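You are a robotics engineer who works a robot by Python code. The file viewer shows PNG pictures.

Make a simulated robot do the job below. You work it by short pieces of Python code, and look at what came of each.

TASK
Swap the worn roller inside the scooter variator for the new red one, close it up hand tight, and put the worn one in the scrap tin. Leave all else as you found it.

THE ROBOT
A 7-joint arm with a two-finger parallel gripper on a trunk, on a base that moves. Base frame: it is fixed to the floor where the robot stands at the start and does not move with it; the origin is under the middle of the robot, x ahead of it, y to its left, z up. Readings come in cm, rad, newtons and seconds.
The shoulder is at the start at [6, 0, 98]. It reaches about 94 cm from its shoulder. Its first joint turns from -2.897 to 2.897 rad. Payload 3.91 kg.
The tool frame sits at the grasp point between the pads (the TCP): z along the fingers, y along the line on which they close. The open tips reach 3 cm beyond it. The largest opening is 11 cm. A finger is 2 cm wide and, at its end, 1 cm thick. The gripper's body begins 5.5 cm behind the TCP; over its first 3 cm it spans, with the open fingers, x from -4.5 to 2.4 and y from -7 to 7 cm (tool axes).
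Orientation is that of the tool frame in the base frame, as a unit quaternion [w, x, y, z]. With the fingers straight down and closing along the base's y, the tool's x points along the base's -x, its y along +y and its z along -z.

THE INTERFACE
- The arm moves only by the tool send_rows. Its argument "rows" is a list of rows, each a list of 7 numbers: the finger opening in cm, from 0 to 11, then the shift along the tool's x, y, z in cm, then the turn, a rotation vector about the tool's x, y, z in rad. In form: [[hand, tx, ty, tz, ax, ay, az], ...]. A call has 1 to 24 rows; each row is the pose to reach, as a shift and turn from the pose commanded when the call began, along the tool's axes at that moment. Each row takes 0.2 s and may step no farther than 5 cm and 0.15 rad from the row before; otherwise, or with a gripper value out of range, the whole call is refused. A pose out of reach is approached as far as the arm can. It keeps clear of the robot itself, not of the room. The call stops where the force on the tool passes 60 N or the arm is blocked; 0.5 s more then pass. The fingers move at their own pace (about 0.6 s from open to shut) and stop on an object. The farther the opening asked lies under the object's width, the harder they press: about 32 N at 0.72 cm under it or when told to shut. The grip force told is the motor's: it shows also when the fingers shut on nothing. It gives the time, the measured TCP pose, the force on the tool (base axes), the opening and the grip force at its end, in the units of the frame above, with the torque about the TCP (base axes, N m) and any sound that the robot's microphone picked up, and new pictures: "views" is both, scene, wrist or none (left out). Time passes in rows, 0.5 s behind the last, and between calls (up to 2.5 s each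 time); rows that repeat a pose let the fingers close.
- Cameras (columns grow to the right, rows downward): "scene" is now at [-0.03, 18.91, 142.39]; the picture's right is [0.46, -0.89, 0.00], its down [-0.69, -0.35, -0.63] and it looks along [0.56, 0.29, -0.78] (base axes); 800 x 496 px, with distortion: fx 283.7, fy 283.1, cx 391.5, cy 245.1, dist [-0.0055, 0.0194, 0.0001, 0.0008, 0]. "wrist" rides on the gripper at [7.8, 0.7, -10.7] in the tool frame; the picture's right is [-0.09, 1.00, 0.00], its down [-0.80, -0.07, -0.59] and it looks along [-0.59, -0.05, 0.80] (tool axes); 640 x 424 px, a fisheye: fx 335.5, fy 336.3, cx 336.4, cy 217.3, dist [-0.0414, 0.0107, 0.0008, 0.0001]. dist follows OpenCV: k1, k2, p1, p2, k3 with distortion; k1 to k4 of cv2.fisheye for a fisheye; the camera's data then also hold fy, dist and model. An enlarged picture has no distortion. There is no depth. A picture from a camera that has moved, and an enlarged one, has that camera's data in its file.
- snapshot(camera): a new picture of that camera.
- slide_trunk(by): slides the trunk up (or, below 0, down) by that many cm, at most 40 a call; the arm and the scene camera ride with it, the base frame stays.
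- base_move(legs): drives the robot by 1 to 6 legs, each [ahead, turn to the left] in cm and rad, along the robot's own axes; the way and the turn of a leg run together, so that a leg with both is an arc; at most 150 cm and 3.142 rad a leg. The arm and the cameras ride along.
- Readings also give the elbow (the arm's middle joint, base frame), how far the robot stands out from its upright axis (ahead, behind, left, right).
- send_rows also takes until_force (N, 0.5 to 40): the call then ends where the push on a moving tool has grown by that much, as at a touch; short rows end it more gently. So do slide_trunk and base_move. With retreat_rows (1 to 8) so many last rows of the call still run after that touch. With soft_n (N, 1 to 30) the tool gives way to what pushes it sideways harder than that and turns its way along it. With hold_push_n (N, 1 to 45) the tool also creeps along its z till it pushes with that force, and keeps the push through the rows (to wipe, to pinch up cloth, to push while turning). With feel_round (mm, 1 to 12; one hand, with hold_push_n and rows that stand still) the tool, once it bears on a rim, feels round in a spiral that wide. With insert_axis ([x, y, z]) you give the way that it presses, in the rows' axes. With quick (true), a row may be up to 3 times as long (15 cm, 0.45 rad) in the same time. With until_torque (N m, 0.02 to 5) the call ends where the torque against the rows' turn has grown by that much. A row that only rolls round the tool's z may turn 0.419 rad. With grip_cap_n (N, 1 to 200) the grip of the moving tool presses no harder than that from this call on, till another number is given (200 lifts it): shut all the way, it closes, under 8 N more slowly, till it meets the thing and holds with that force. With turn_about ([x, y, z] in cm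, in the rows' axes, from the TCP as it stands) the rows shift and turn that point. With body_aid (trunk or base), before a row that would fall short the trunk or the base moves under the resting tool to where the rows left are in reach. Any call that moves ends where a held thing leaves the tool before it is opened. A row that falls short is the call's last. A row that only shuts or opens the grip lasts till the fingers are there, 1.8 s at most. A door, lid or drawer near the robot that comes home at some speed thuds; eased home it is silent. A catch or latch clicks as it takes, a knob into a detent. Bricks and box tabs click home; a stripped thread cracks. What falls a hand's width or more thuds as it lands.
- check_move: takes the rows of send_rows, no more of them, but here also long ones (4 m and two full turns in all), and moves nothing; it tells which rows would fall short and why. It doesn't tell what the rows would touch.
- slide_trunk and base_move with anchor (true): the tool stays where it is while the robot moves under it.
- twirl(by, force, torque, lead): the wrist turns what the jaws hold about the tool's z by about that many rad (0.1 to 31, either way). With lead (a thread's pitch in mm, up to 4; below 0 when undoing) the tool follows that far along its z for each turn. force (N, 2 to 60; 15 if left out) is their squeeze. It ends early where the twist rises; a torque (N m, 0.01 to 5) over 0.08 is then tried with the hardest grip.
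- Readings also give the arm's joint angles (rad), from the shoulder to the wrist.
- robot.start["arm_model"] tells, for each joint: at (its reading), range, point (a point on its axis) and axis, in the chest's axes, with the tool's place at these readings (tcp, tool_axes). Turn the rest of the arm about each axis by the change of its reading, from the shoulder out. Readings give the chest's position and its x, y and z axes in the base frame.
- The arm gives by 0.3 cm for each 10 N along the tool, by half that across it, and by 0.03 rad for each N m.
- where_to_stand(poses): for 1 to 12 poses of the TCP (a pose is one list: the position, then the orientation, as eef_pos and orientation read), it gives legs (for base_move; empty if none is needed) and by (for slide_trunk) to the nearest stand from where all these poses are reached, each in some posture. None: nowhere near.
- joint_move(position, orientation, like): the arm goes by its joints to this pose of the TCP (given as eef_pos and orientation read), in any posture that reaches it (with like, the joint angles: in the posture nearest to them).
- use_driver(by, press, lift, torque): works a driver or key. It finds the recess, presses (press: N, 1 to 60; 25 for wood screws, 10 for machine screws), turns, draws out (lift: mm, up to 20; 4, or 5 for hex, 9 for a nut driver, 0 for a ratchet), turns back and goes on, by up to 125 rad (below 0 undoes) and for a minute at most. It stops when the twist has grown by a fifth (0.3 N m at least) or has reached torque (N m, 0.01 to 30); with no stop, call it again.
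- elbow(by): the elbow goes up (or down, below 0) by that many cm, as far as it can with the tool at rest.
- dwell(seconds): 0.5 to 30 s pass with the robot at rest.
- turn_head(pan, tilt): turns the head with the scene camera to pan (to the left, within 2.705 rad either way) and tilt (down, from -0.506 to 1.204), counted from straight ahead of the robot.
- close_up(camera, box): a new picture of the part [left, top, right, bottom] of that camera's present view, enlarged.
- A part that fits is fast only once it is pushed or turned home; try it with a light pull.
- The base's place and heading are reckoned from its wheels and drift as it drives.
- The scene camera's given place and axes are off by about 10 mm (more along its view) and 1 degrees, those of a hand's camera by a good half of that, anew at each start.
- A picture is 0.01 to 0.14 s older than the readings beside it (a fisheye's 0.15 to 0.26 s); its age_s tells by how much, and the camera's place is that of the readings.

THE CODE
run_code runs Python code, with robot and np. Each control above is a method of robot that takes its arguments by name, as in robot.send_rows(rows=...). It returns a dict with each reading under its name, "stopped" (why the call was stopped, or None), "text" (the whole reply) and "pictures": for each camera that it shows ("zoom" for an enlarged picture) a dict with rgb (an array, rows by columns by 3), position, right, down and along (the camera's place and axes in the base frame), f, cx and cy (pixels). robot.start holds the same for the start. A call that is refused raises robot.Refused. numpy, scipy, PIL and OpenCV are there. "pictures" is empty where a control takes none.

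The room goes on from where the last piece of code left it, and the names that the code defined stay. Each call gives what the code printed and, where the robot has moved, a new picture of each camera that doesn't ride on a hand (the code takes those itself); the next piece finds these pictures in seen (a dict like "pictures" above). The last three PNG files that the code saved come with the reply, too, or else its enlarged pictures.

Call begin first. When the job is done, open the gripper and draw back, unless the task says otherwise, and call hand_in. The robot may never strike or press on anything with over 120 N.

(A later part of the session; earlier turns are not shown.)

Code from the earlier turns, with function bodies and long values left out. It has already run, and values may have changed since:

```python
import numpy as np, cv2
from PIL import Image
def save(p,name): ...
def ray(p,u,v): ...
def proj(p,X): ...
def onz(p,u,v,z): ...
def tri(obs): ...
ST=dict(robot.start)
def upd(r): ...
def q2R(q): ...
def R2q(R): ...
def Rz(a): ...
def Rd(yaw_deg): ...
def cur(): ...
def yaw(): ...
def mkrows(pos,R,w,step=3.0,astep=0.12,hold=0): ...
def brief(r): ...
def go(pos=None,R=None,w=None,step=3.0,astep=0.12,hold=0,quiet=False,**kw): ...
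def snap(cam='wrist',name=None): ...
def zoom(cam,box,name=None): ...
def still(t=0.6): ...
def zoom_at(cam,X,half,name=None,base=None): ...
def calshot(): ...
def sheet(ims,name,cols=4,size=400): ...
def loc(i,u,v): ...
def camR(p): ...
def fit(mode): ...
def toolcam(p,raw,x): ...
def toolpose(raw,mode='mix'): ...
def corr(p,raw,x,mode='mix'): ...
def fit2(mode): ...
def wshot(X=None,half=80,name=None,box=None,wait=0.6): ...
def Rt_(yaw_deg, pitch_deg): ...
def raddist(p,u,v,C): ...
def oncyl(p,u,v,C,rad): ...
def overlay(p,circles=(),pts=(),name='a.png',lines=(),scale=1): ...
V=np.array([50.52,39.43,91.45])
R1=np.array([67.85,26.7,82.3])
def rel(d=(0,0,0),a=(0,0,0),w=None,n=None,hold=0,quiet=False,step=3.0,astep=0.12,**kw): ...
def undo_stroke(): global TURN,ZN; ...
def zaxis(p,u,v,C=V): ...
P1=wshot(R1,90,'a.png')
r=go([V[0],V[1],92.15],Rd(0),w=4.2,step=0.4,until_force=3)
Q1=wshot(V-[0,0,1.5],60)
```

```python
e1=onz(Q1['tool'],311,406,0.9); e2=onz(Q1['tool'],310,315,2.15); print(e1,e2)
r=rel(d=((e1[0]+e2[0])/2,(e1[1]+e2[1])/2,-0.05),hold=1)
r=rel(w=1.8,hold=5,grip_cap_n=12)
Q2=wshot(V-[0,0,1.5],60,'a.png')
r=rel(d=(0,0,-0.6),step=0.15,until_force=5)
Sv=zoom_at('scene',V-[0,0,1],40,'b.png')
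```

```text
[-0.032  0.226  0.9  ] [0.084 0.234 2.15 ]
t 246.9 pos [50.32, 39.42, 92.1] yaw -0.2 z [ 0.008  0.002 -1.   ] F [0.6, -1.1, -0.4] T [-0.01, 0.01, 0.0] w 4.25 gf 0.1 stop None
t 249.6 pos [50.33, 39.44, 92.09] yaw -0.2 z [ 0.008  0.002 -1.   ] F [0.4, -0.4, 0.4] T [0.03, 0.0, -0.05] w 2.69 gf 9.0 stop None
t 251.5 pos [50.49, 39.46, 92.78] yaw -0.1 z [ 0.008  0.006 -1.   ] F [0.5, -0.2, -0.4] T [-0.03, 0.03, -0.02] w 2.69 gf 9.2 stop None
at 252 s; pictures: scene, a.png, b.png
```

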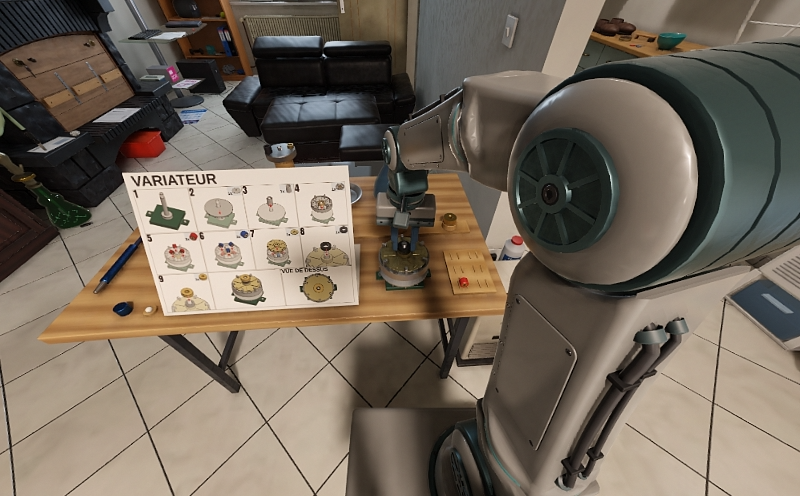

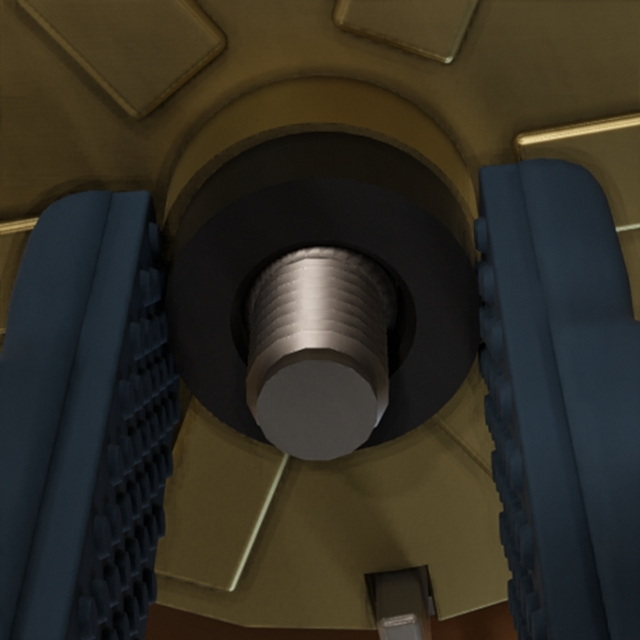

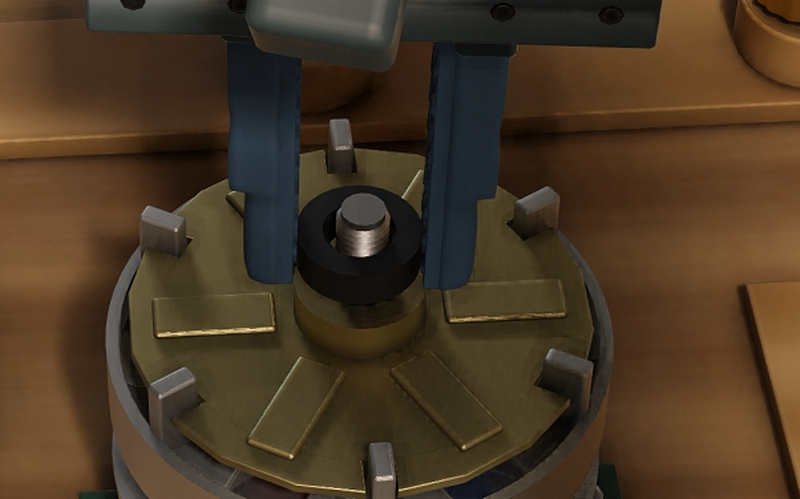

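```python
r=rel(d=(0,0,-2.0),step=0.25,until_force=5)
r=rel(d=(0,0,-2.0),step=1)
Q3=wshot(cur()[0]-[0,0,3],70,'a.png')
SP=np.array([62.3,26.0,79.9])
r=go([SP[0],SP[1],95],Rd(0),step=2.5)
r=go([SP[0],SP[1],84.8],Rd(0),step=2)
Q4=wshot(SP,110,'b.png')
r=go([SP[0],SP[1],82.2],Rd(0),step=0.12,until_force=2.5)
r=rel(d=(0,0,0.05),hold=3)
```

```text
t 253.7 pos [50.41, 39.36, 94.77] yaw -0.0 z [ 0.008  0.006 -1.   ] F [-0.2, 0.4, -0.1] T [0.0, -0.02, -0.01] w 2.69 gf 9.4 stop None
t 254.6 pos [50.48, 39.5, 96.81] yaw -0.0 z [ 0.002  0.004 -1.   ] F [0.3, -0.4, -0.3] T [0.02, 0.03, -0.04] w 2.69 gf 9.5 stop None
t 257.3 pos [62.22, 25.83, 95.08] yaw 0.0 z [ 0.002 -0.002 -1.   ] F [0.3, -0.2, -0.3] T [-0.02, -0.01, 0.0] w 2.69 gf 9.7 stop None
t 258.9 pos [62.31, 25.96, 84.54] yaw 0.0 z [ 0.002 -0.002 -1.   ] F [-0.9, -0.1, -0.3] T [-0.01, 0.0, -0.05] w 2.69 gf 9.4 stop None
t 263.0 pos [62.38, 26.18, 83.1] yaw -0.0 z [-0.002 -0.002 -1.   ] F [-0.3, 0.6, 0.1] T [-0.02, 0.01, 0.0] w 2.69 gf 9.9 stop stopped in row 15: the force on the tool changed by as much as was asked; the commanded pose now lies on the row's line, as far along as the tool got
t 264.3 pos [62.39, 26.2, 83.1] yaw -0.0 z [-0.002 -0.002 -1.   ] F [-0.2, 0.2, 0.6] T [0.02, -0.04, 0.0] w 2.69 gf 9.6 stop None
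at 264 s; pictures: scene, a.png, b.png
```

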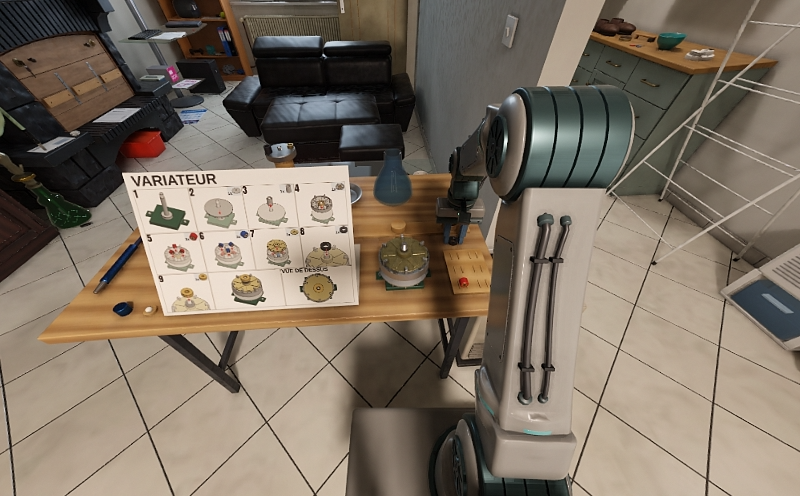

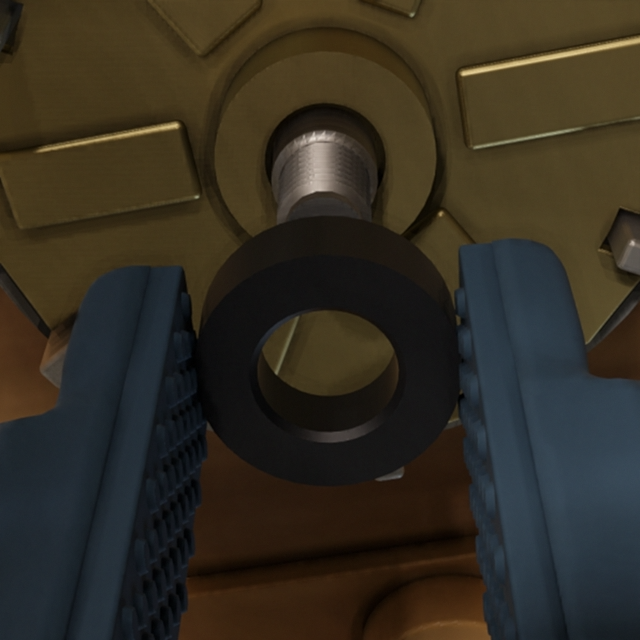

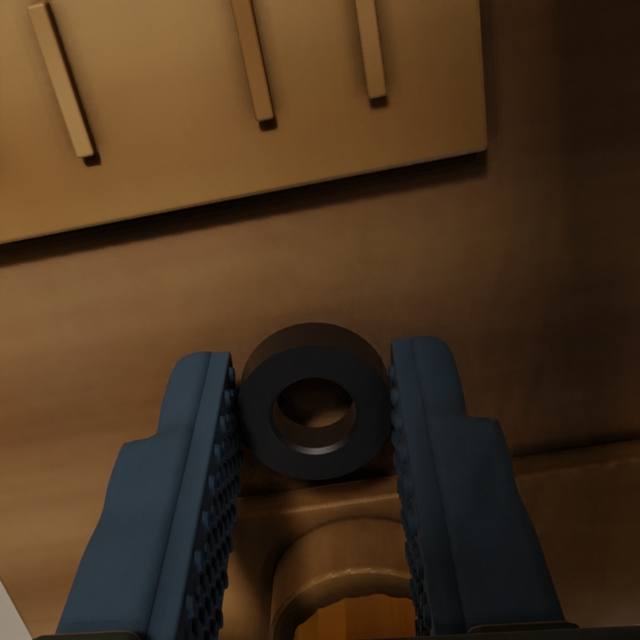

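```python
SP_PLACE=cur()[0].copy()
r=rel(w=4.0,hold=3)
r=rel(d=(0,0,-5),step=2)
Q5=wshot(SP+[0,0,1],70,'a.png')
r=go([SP[0]-2,SP[1],97],Rd(0),w=4.0,quiet=True)
r=go([V[0],V[1],96],Rd(0),w=4.0)
PL0=wshot(V-[0,0,3.5],100,'b.png')
r=go([V[0],V[1],92.0],Rd(0),w=4.0,step=1)
r=rel(d=(0,0,1.3),step=0.1,until_force=2.5)
PL1=wshot(V-[0,0,2.5],70,'c.png')
```

```text
t 265.5 pos [62.34, 26.22, 83.03] yaw -0.0 z [-0.002 -0.002 -1.   ] F [-0.6, -0.1, -0.4] T [-0.04, 0.01, -0.03] w 4.03 gf 0.1 stop None
t 266.6 pos [62.22, 26.1, 88.22] yaw -0.0 z [-0.002 -0.002 -1.   ] F [-0.5, -0.9, 0.6] T [0.02, 0.01, -0.01] w 4.03 gf 0.1 stop None
t 270.1 pos [50.51, 39.6, 96.09] yaw -0.0 z [ 0.    -0.004 -1.   ] F [-0.4, 0.5, -0.5] T [0.01, 0.0, -0.05] w 4.03 gf 0.1 stop None
t 272.2 pos [50.54, 39.52, 91.92] yaw -0.0 z [-0.002 -0.002 -1.   ] F [0.3, -0.6, -1.2] T [-0.01, -0.02, -0.01] w 4.03 gf 0.0 stop None
t 274.9 pos [50.6, 39.55, 91.06] yaw -0.0 z [-0.002 -0.002 -1.   ] F [0.5, -0.7, 1.3] T [0.02, 0.01, 0.01] w 4.02 gf 0.0 stop stopped in row 11: the force on the tool changed by as much as was asked; the commanded pose now lies on the row's line, as far along as the tool got
at 276 s; pictures: scene, a.png, b.png, c.png
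```

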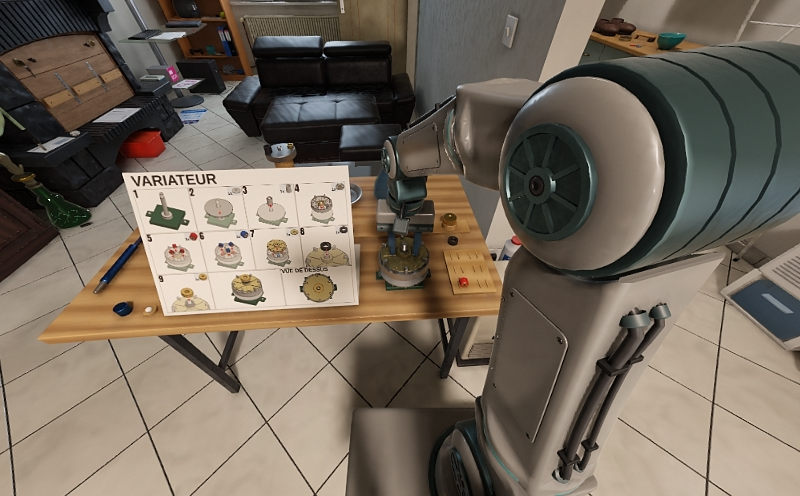

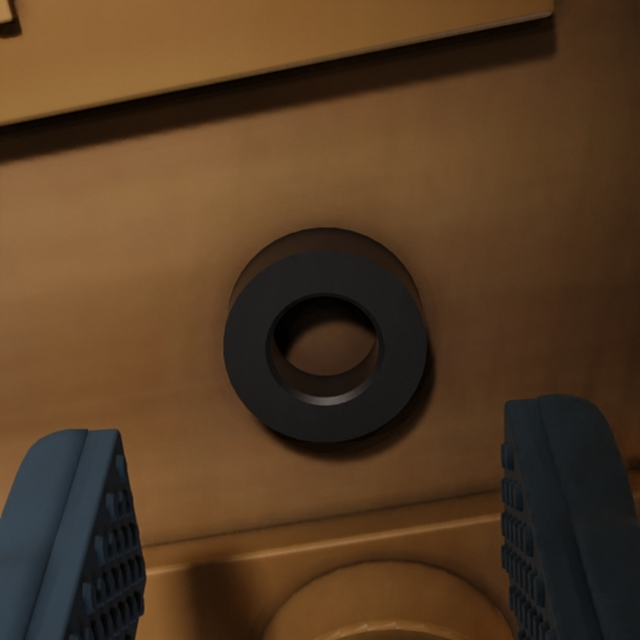

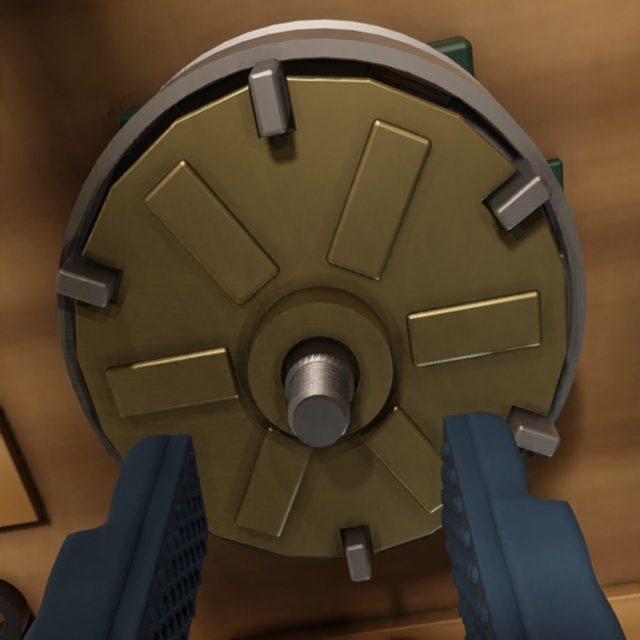

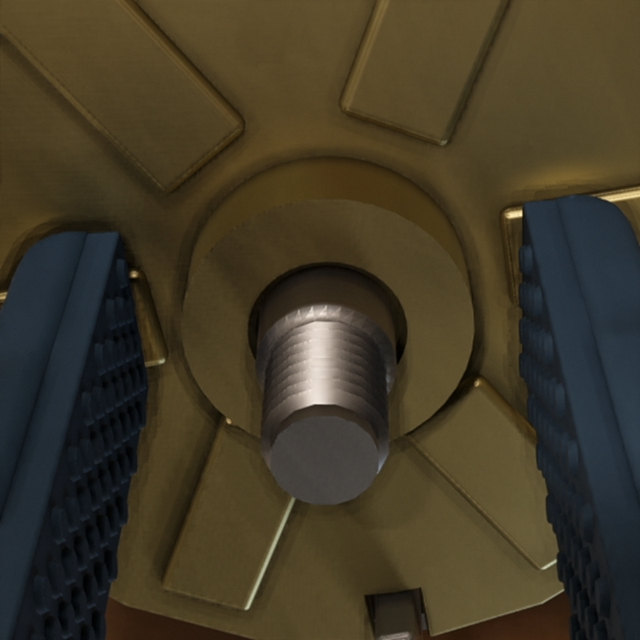

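```python
e1=onz(PL1['tool'],324,458,-0.15); e2=onz(PL1['tool'],327,322,2.1); print(e1,e2)
r=rel(d=((e1[0]+e2[0])/2,(e1[1]+e2[1])/2,-0.12),hold=1)
r=rel(w=2.0,hold=5,grip_cap_n=25)
PL2=wshot(box=[190,40,490,290],name='a.png'); PLATE_GRIP=cur()[0].copy()
r=rel(d=(0,0,-1.0),step=0.12,until_force=7)
r=still(0.6); brief(r)
Sv=zoom_at('scene',V-[0,0,3],45,'b.png')
```

```text
[ 0.154  0.008 -0.15 ] [0.246 0.029 2.1  ]
t 276.0 pos [50.26, 39.37, 91.22] yaw -0.0 z [-0.002 -0.002 -1.   ] F [-0.1, 0.3, -0.6] T [-0.01, 0.0, 0.0] w 4.01 gf 0.0 stop None
t 277.8 pos [50.28, 39.4, 91.2] yaw -0.0 z [-0.002 -0.002 -1.   ] F [0.0, 0.1, 0.7] T [-0.02, 0.0, 0.0] w 2.93 gf 25.6 stop None
t 280.5 pos [50.4, 39.47, 92.33] yaw -0.0 z [-0.002 -0.002 -1.   ] F [0.0, -0.6, -1.9] T [0.0, 0.03, 0.02] w 2.93 gf 24.7 stop None
t 281.1 pos [50.4, 39.47, 92.31] yaw -0.0 z [-0.002 -0.002 -1.   ] F [0.3, 0.2, -1.4] T [0.05, 0.01, 0.0] w 2.93 gf 25.3 stop None
at 281 s; pictures: scene, a.png, b.png
```

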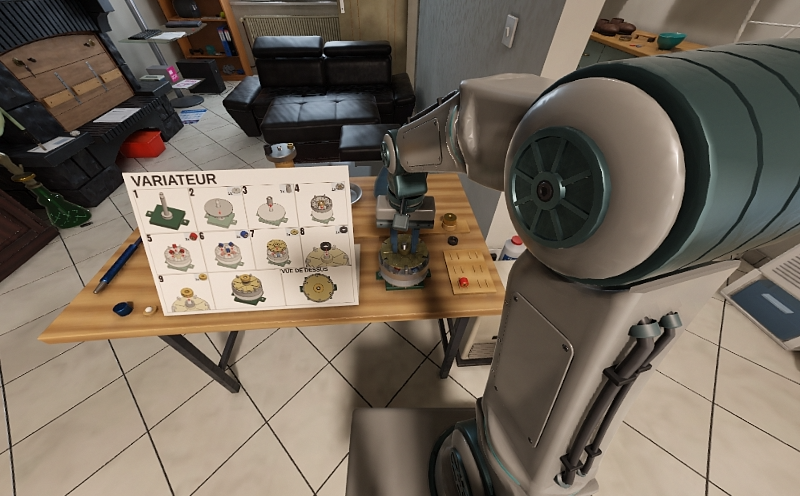

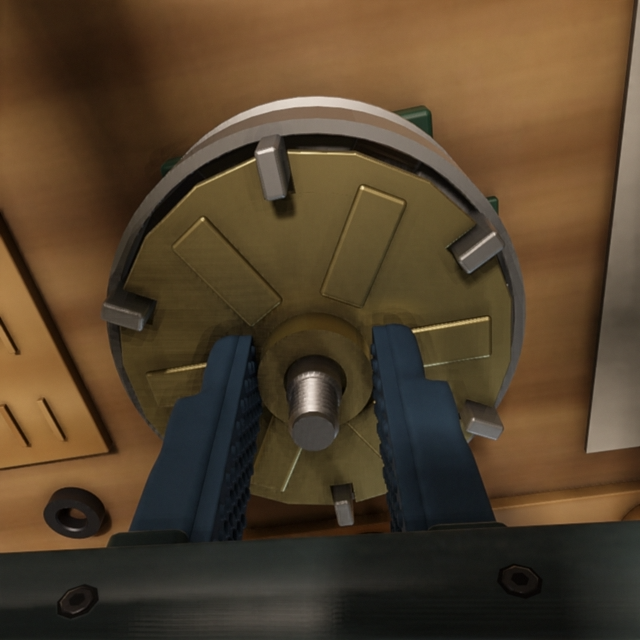

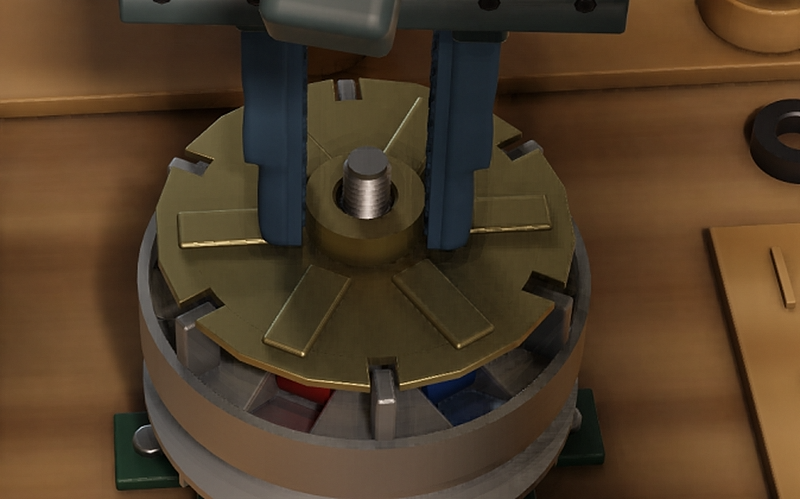

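```python
PLr1=wshot(box=[190,40,490,290],name='a.png')
r=rel(d=(0,0,-1.5),step=0.2,until_force=6)
PLr2=wshot(box=[190,40,490,290]); PLs2=zoom_at('scene',V-[0,0,1],45)
r=rel(d=(0,0,-1.5),step=0.2,until_force=6)
PLr3=wshot(box=[190,40,490,290],name='b.png'); PLs3=zoom_at('scene',V-[0,0,1],45)
r=rel(d=(0,0,-2.0),step=0.5)
Sv=zoom_at('scene',V-[0,0,1],45,'c.png')
```

```text
t 283.8 pos [50.42, 39.4, 93.71] yaw -0.0 z [-0.002 -0.002 -1.   ] F [0.3, -0.1, -2.7] T [0.0, 0.01, 0.0] w 2.93 gf 25.1 stop None
t 286.3 pos [50.44, 39.43, 95.24] yaw -0.0 z [-0.002 -0.002 -1.   ] F [-0.3, 0.7, -2.3] T [0.02, -0.02, 0.02] w 2.93 gf 25.6 stop None
t 288.2 pos [50.18, 39.41, 97.27] yaw -0.0 z [-0.002 -0.002 -1.   ] F [0.2, 0.6, -0.9] T [-0.02, 0.01, 0.02] w 2.93 gf 25.2 stop None
at 288 s; pictures: scene, a.png, b.png, c.png
```

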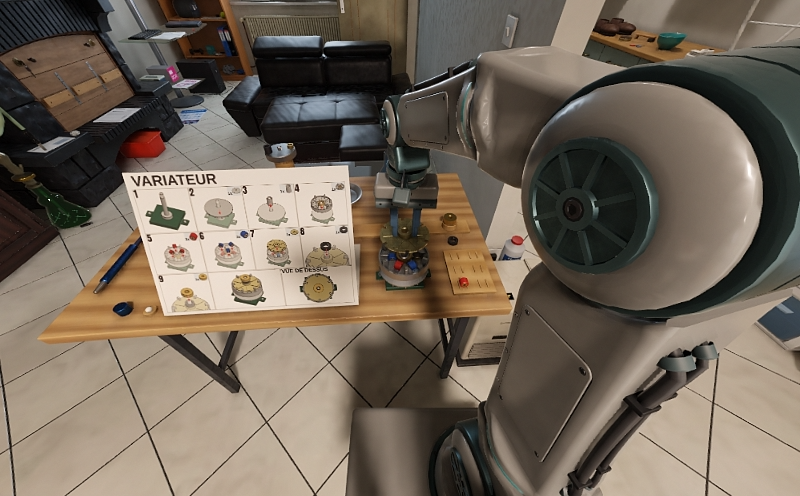

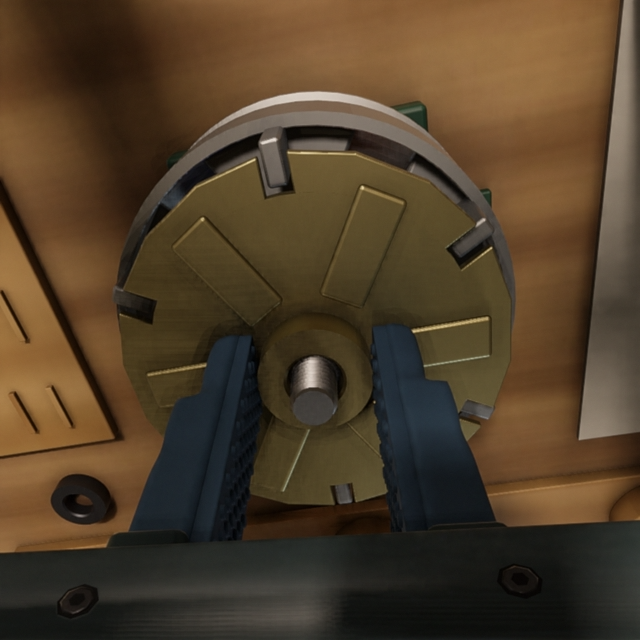

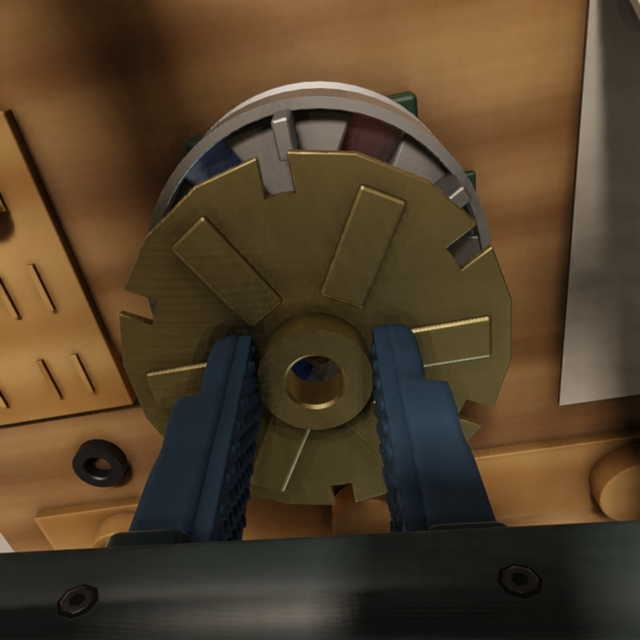

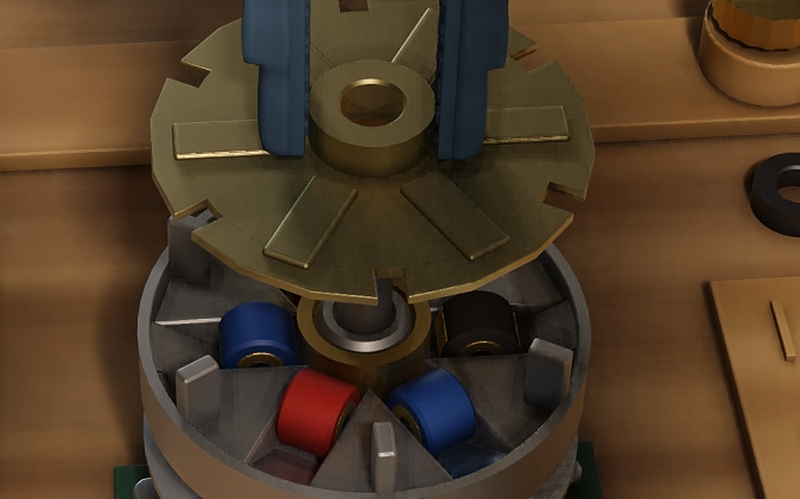

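```python
R2=np.array([66.45,41.27,82.5])
r=go([R2[0],R2[1],97],Rd(0),step=2)
r=go([R2[0],R2[1],89],Rd(0),step=2)
r=go([R2[0],R2[1],87.5],Rd(0),step=0.5,until_force=3)
P4=wshot(box=[190,40,490,290]); overlay(P4,[(R2,2.0),(R2-[0,0,2],2.0)],name='a.png')
Sv=zoom_at('scene',R2+[0,0,2],40,'b.png')
r=rel(d=(0,0,2.3),step=0.12,until_force=3)
r=rel(d=(0,0,0.03),hold=3)
Sv=zoom_at('scene',R2+[0,0,2],40,'c.png')
```

```text
t 290.4 pos [66.48, 41.25, 97.11] yaw -0.1 z [ 0.006  0.006 -1.   ] F [0.8, 0.6, -2.7] T [-0.01, -0.01, 0.03] w 2.93 gf 25.2 stop None
t 291.9 pos [66.69, 41.19, 88.88] yaw 0.1 z [-0.004 -0.004 -1.   ] F [-0.9, -0.5, -1.1] T [-0.01, -0.01, 0.04] w 2.93 gf 25.6 stop None
t 292.9 pos [66.47, 41.25, 87.56] yaw 0.1 z [ 0.008 -0.004 -1.   ] F [0.4, 0.6, -2.5] T [0.01, -0.02, 0.0] w 2.93 gf 25.2 stop None
t 297.1 pos [66.45, 41.14, 86.2] yaw 0.0 z [ 0.006 -0.004 -1.   ] F [0.0, 0.6, -1.2] T [0.04, 0.0, -0.03] w 2.93 gf 25.9 stop stopped in row 15: the force on the tool changed by as much as was asked; the commanded pose now lies on the row's line, as far along as the tool got
t 297.9 pos [66.46, 41.15, 86.2] yaw 0.0 z [ 0.008 -0.004 -1.   ] F [0.2, -0.2, -0.7] T [0.04, -0.03, 0.02] w 2.93 gf 25.6 stop None
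at 298 s; pictures: scene, a.png, b.png, c.png
```

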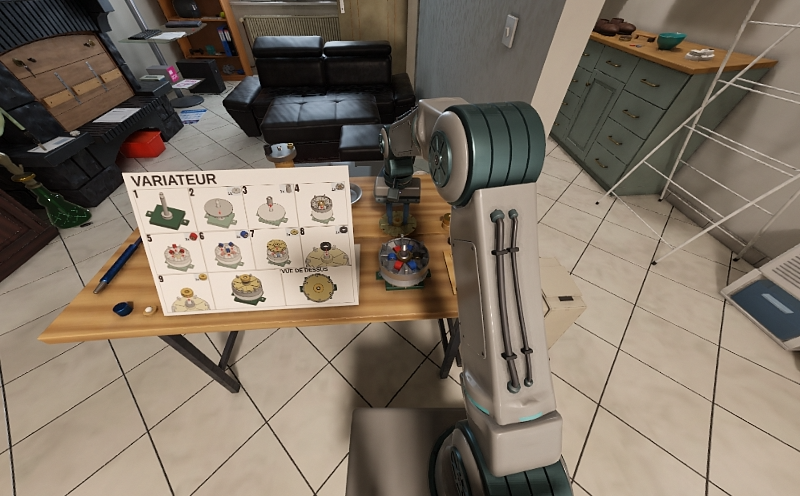

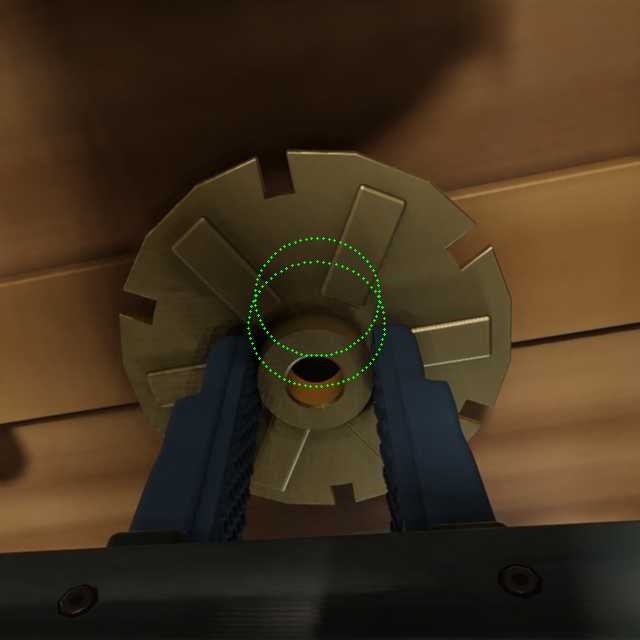

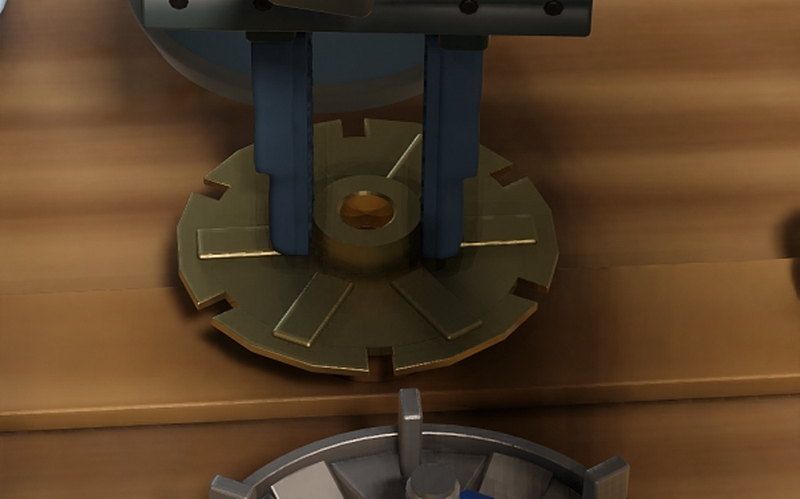

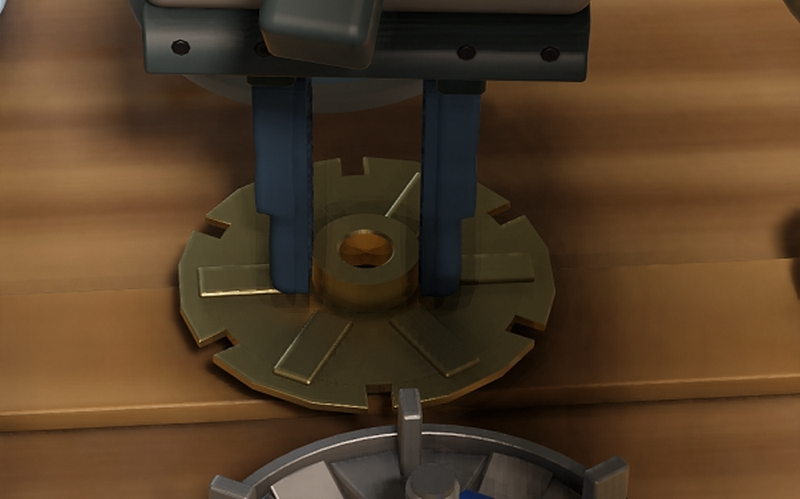

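```python
r=rel(d=(0,0,0.05),hold=3)
PLATE_PLACE=cur()[0].copy()
r=rel(w=4.0,hold=3)
P5=wshot(box=[190,40,490,290],name='a.png')
r=rel(d=(0,0,-4),step=1)
r=go([R2[0]-1,R2[1]-1,98],Rd(0),w=6,quiet=True)
r=go([55,V[1]-1,98],Rd(0),w=8)
I1=wshot(V-[0,0,5],85,'b.png')
Sv=zoom_at('scene',V-[0,0,5],36,'c.png')
```

```text
t 298.8 pos [66.46, 41.15, 86.2] yaw -0.1 z [ 0.008 -0.004 -1.   ] F [0.8, -0.3, 0.3] T [0.0, -0.01, 0.0] w 2.93 gf 25.6 stop None
t 300.0 pos [66.34, 41.25, 86.1] yaw 0.0 z [ 0.006 -0.002 -1.   ] F [-0.5, 0.6, 0.0] T [0.03, -0.01, 0.0] w 4.04 gf 0.2 stop None
t 301.9 pos [66.38, 41.24, 90.05] yaw -0.1 z [ 0.006 -0.004 -1.   ] F [0.1, 0.1, 0.0] T [0.01, 0.0, -0.05] w 4.03 gf 0.1 stop None
t 304.2 pos [55.11, 38.43, 97.91] yaw -0.0 z [ 0.002  0.002 -1.   ] F [0.9, 0.2, -0.8] T [0.0, 0.0, 0.0] w 8.03 gf 0.0 stop None
at 305 s; pictures: scene, a.png, b.png, c.png
```

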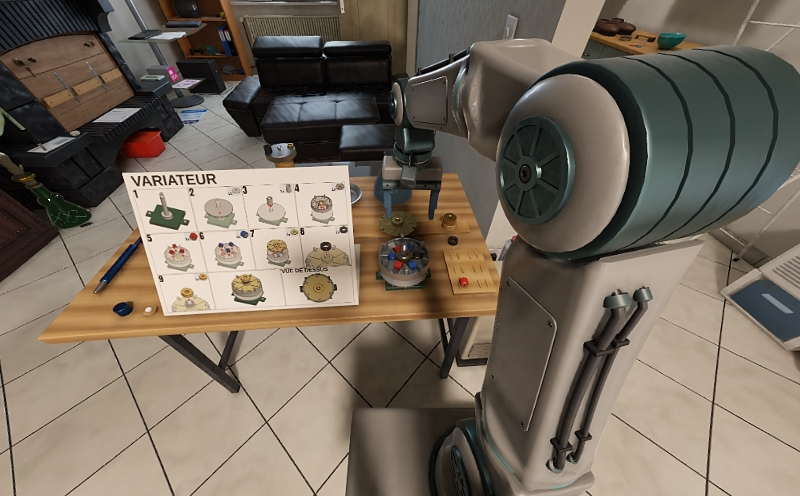

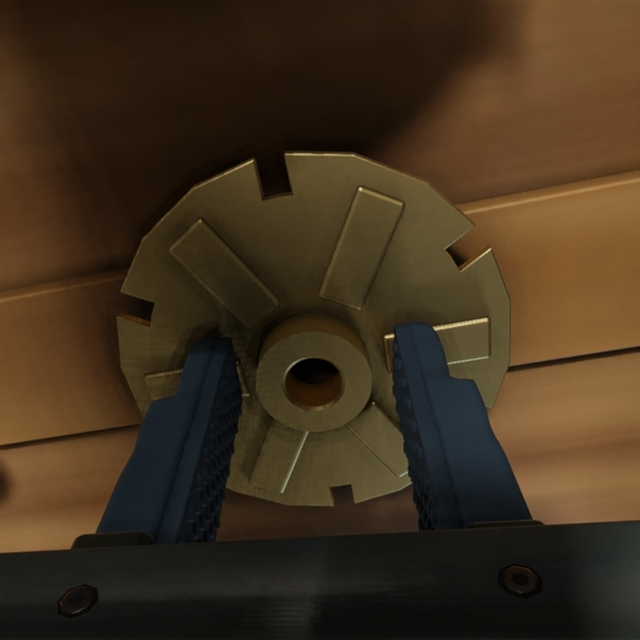

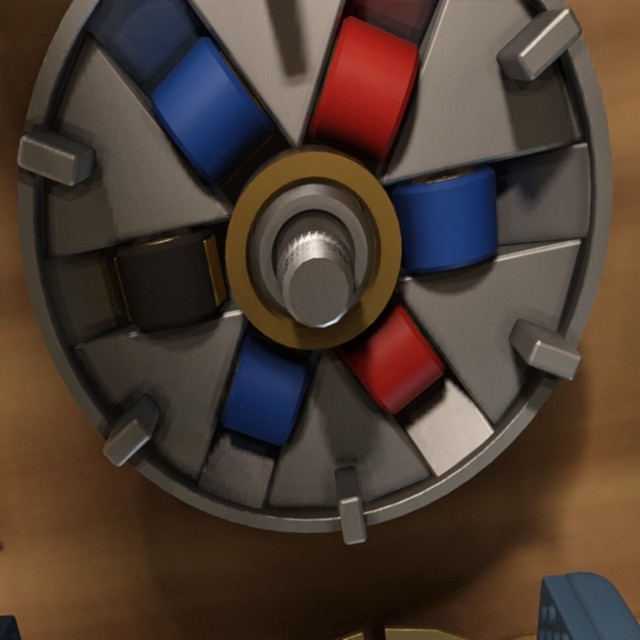

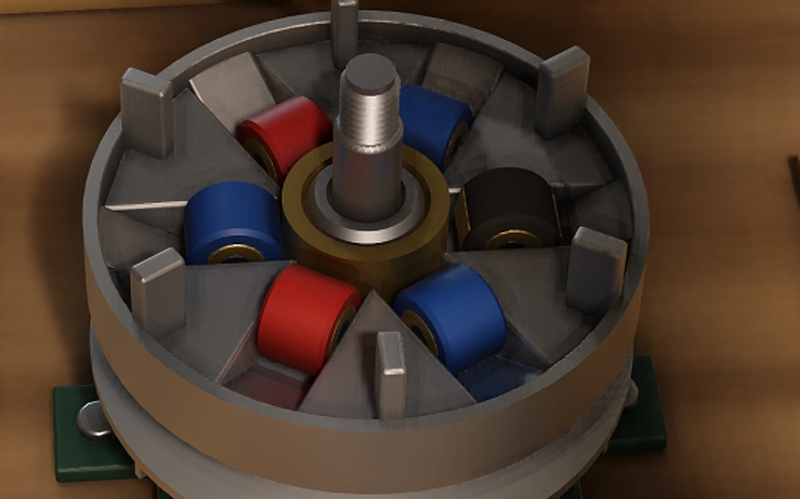

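```python
WR=np.array([V[0]+0.3,V[1]-2.8,86.5])
r=go([WR[0],WR[1],97],Rd(96),w=6,astep=0.14)
I2=wshot(WR,70,'a.png')
r=go([WR[0],WR[1]+4.5,96],Rd(96),w=6)
I3=wshot(WR,70,'b.png')
r=go([WR[0],WR[1]-1,96],Rd(10),w=8,astep=0.14)
I4=wshot(WR,60,'c.png')
```

```text
t 307.6 pos [50.78, 36.64, 96.96] yaw 96.2 z [-0.003  0.003 -1.   ] F [-0.5, 0.0, 0.1] T [0.0, 0.0, 0.0] w 6.04 gf 0.1 stop None
t 308.9 pos [50.69, 41.12, 96.05] yaw 96.2 z [-0.003 -0.    -1.   ] F [0.4, -0.8, -1.0] T [0.01, -0.02, 0.0] w 6.04 gf 0.1 stop None
t 312.1 pos [50.95, 35.65, 96.03] yaw 9.6 z [ 0.002 -0.004 -1.   ] F [-0.3, -0.7, -0.3] T [0.02, -0.01, 0.0] w 8.02 gf 0.0 stop None
at 313 s; pictures: scene, a.png, b.png, c.png
```

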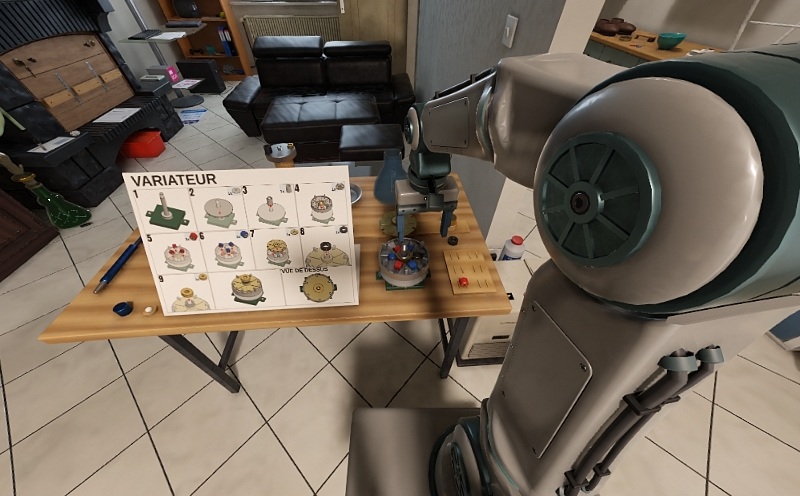

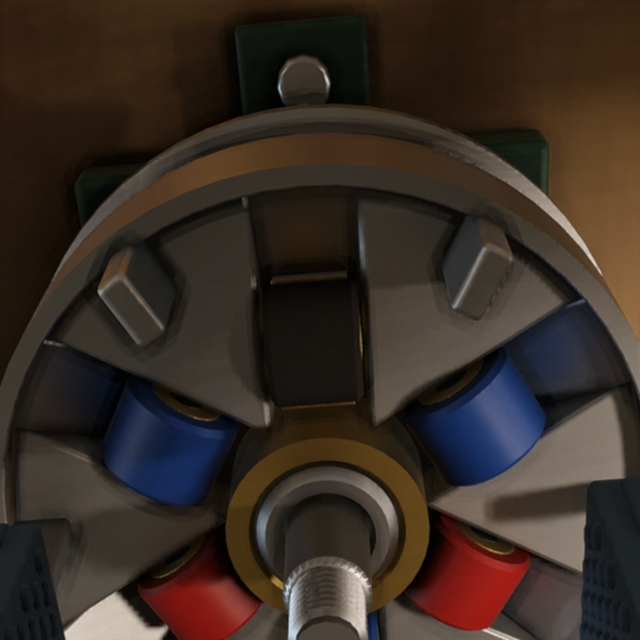

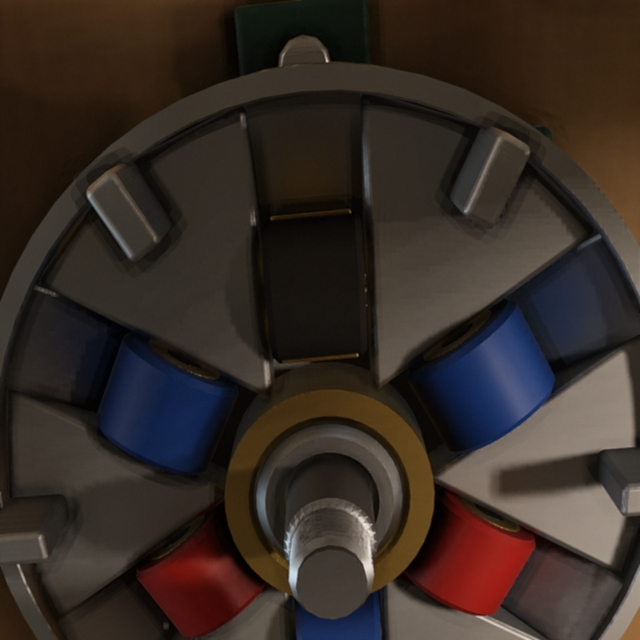

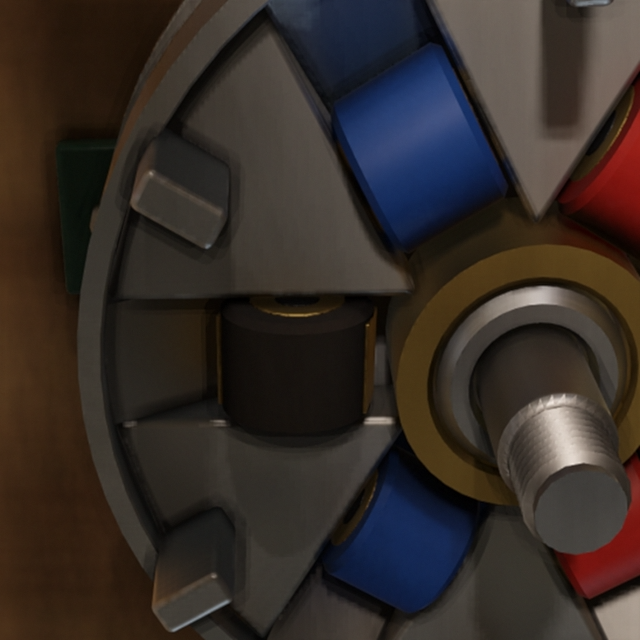

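```python
A1=tri([(I2,377,424),(I3,381,386),(I4,412,289)]);A2=tri([(I2,359,200),(I3,364,98),(I4,117,297)])
B1=tri([(I2,268,428),(I3,268,389),(I4,398,422)]);B2=tri([(I2,245,198),(I3,243,112),(I4,123,425)])
for t in(A1,A2,B1,B2): print(t)
print('shaft',tri([(I3,332,580),(I4,578,511),(I1,319,293)]))
print('hub',tri([(I2,328,528),(I3,329,494),(I4,545,378),(I1,314,250)]))
d=(A2[0]+B2[0]-A1[0]-B1[0]); print(np.degrees(np.arctan2(d[1],d[0])))
print('posts',tri([(I2,490,240),(I3,505,150),(I4,175,202)]),tri([(I2,118,300),(I3,118,215),(I4,188,602)]))
def roller_lines(c,ang,rad=1.0,L=1.5):
    e=np.array([np.cos(ang),np.sin(ang),0]); t=np.array([-e[1],e[0],0]); out=[]
    a=np.linspace(-0.2,np.pi+0.2,17)
    for s in(-1,1):
        P=[np.array(c)+s*L/2*t+rad*(np.cos(x)*e+np.sin(x)*np.array([0,0,1.])) for x in a]
        out+=list(zip(P[:-1],P[1:]))
    return out
CH=np.radians(-84)
def model(r0=2.85,z=86.4,rad=1.0,L=1.6,C=V):
    out=[]
    for k in range(6):
        an=CH+k*np.pi/3; out+=roller_lines([C[0]+r0*np.cos(an),C[1]+r0*np.sin(an),z],an,rad,L)
    return out
ims=[overlay(p,[([V[0],V[1],87.6],1.7)],lines=model(),name=None) for p in(I2,I3,I4,I1)]
Image.fromarray(np.vstack([np.hstack(ims[:2]),np.hstack(ims[2:])])).save('a.png')
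```

```text
(array([49.791, 37.773, 86.762]), [0.042, 0.039, 0.06])
(array([50.226, 34.085, 87.01 ]), [0.089, 0.1, 0.051])
(array([51.59 , 37.875, 86.746]), [0.022, 0.031, 0.047])
(array([51.941, 34.222, 86.845]), [0.007, 0.035, 0.032])
shaft (array([50.574, 39.387, 91.178]), [0.066, 0.038, 0.053])
hub (array([50.554, 39.461, 87.236]), [0.053, 0.116, 0.186, 0.059])
-83.88997453377365
posts (array([48.465, 34.547, 88.226]), [0.186, 0.118, 0.277]) (array([53.64 , 35.3  , 88.428]), [0.068, 0.084, 0.02])
at 313 s; pictures: a.png
```

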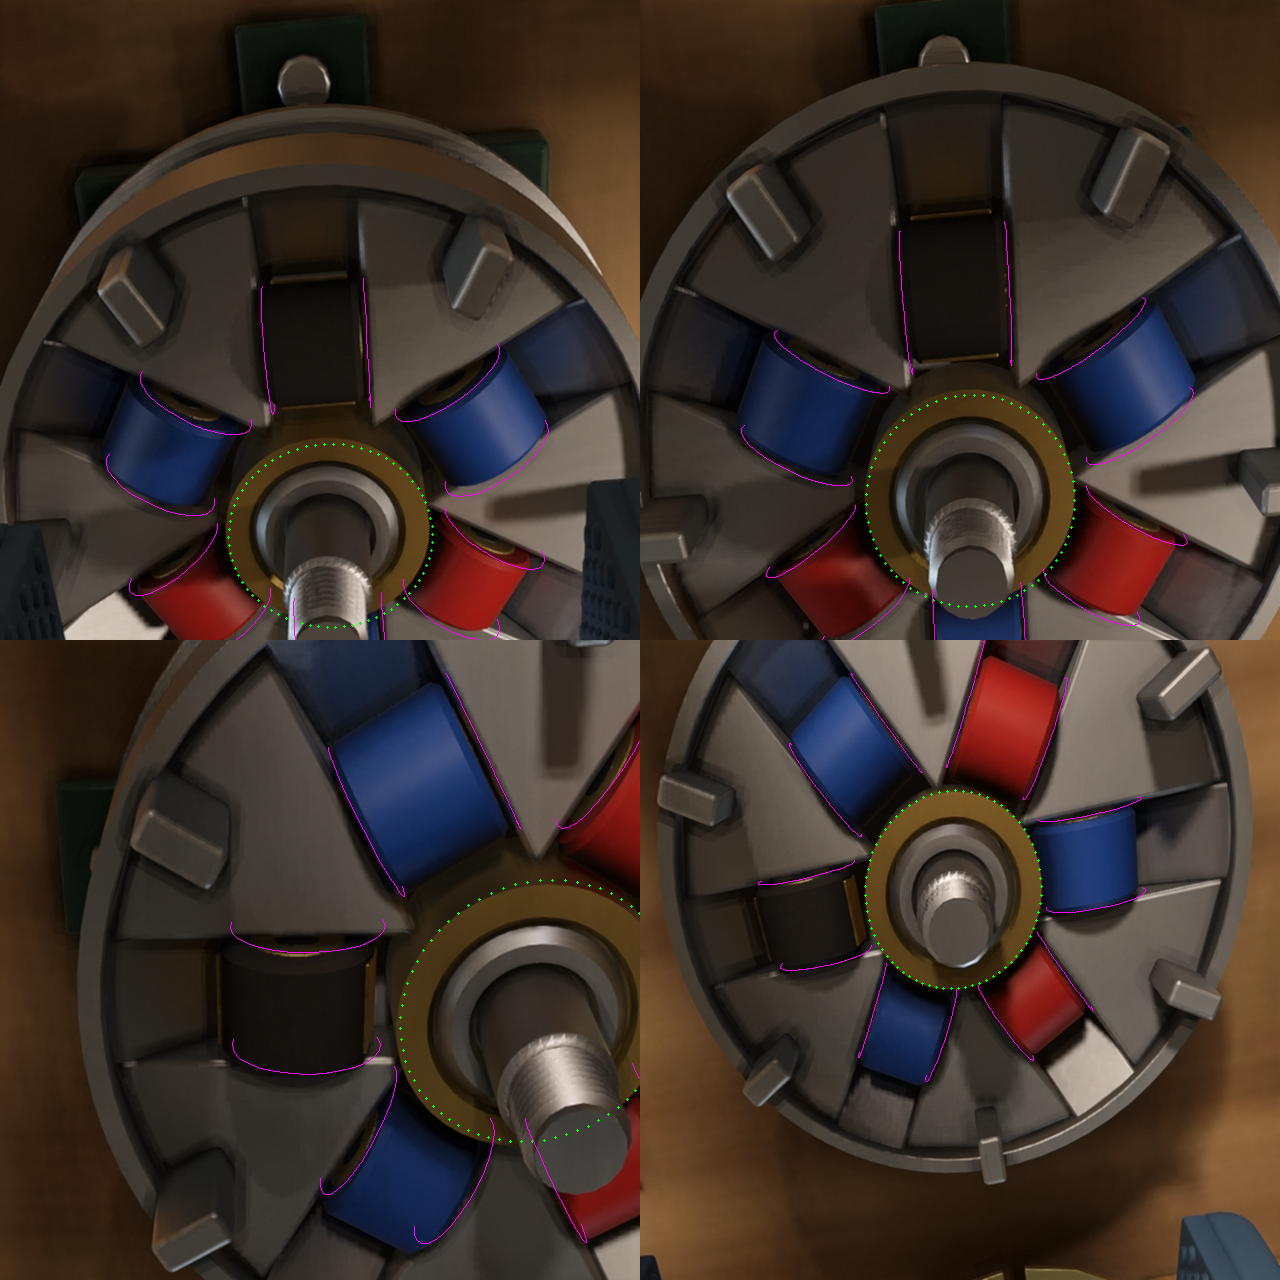

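```python
V=np.array([50.54,39.43,91.45])
eu=np.array([np.cos(CH),np.sin(CH),0]); ev=np.array([-eu[1],eu[0],0])
def VP(u,v,z): return np.array([V[0],V[1],0])+u*eu+v*ev+[0,0,z]
for t in(A1,A2,B1,B2): print((t[0]-V)@eu,(t[0]-V)@ev)
r=go(VP(3.3,0,96),Rd(96),w=1.95,astep=0.14)
r=go(VP(3.3,0,92.0),Rd(96),w=1.95,step=1)
G1=wshot(VP(3,0,87.5),60,'a.png')
def fingerlines(p,w,ztip):
    # footprints of the two finger tips, carried along tool z down to height ztip
    pt,Rt=toolpose(p['raw']); out=[]
    L=(pt[2]-ztip)/-Rt[2,2]
    for s in(-1,1):
        P=[pt+Rt@np.array([x,s*y,L]) for x,y in[(-1,w/2+.04),(1,w/2+.04),(1,w/2+1.04),(-1,w/2+1.04)]]
        out+=list(zip(P,P[1:]+P[:1]))
    return out
overlay(G1,lines=fingerlines(G1,1.95,86.75),pts=[A1[0],A2[0],B1[0],B2[0]],name='b.png')
Sv=zoom_at('scene',VP(2,0,88),30,'c.png')
```

```text
1.5692895776698748 -0.9182091752261208
5.282354156018431 -0.8714170816567895
1.6561786448666451 0.8812164236604623
5.3260131011186855 0.8486017776059452
t 315.2 pos [50.84, 36.09, 95.96] yaw 96.2 z [ 0.004  0.002 -1.   ] F [0.2, -0.2, -0.7] T [-0.04, -0.01, -0.05] w 1.95 gf 0.1 stop None
t 316.4 pos [50.76, 36.11, 91.93] yaw 95.9 z [ 0.003  0.003 -1.   ] F [0.4, 0.8, 0.2] T [-0.01, 0.02, 0.0] w 1.95 gf 0.0 stop None
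at 317 s; pictures: scene, a.png, b.png, c.png
```

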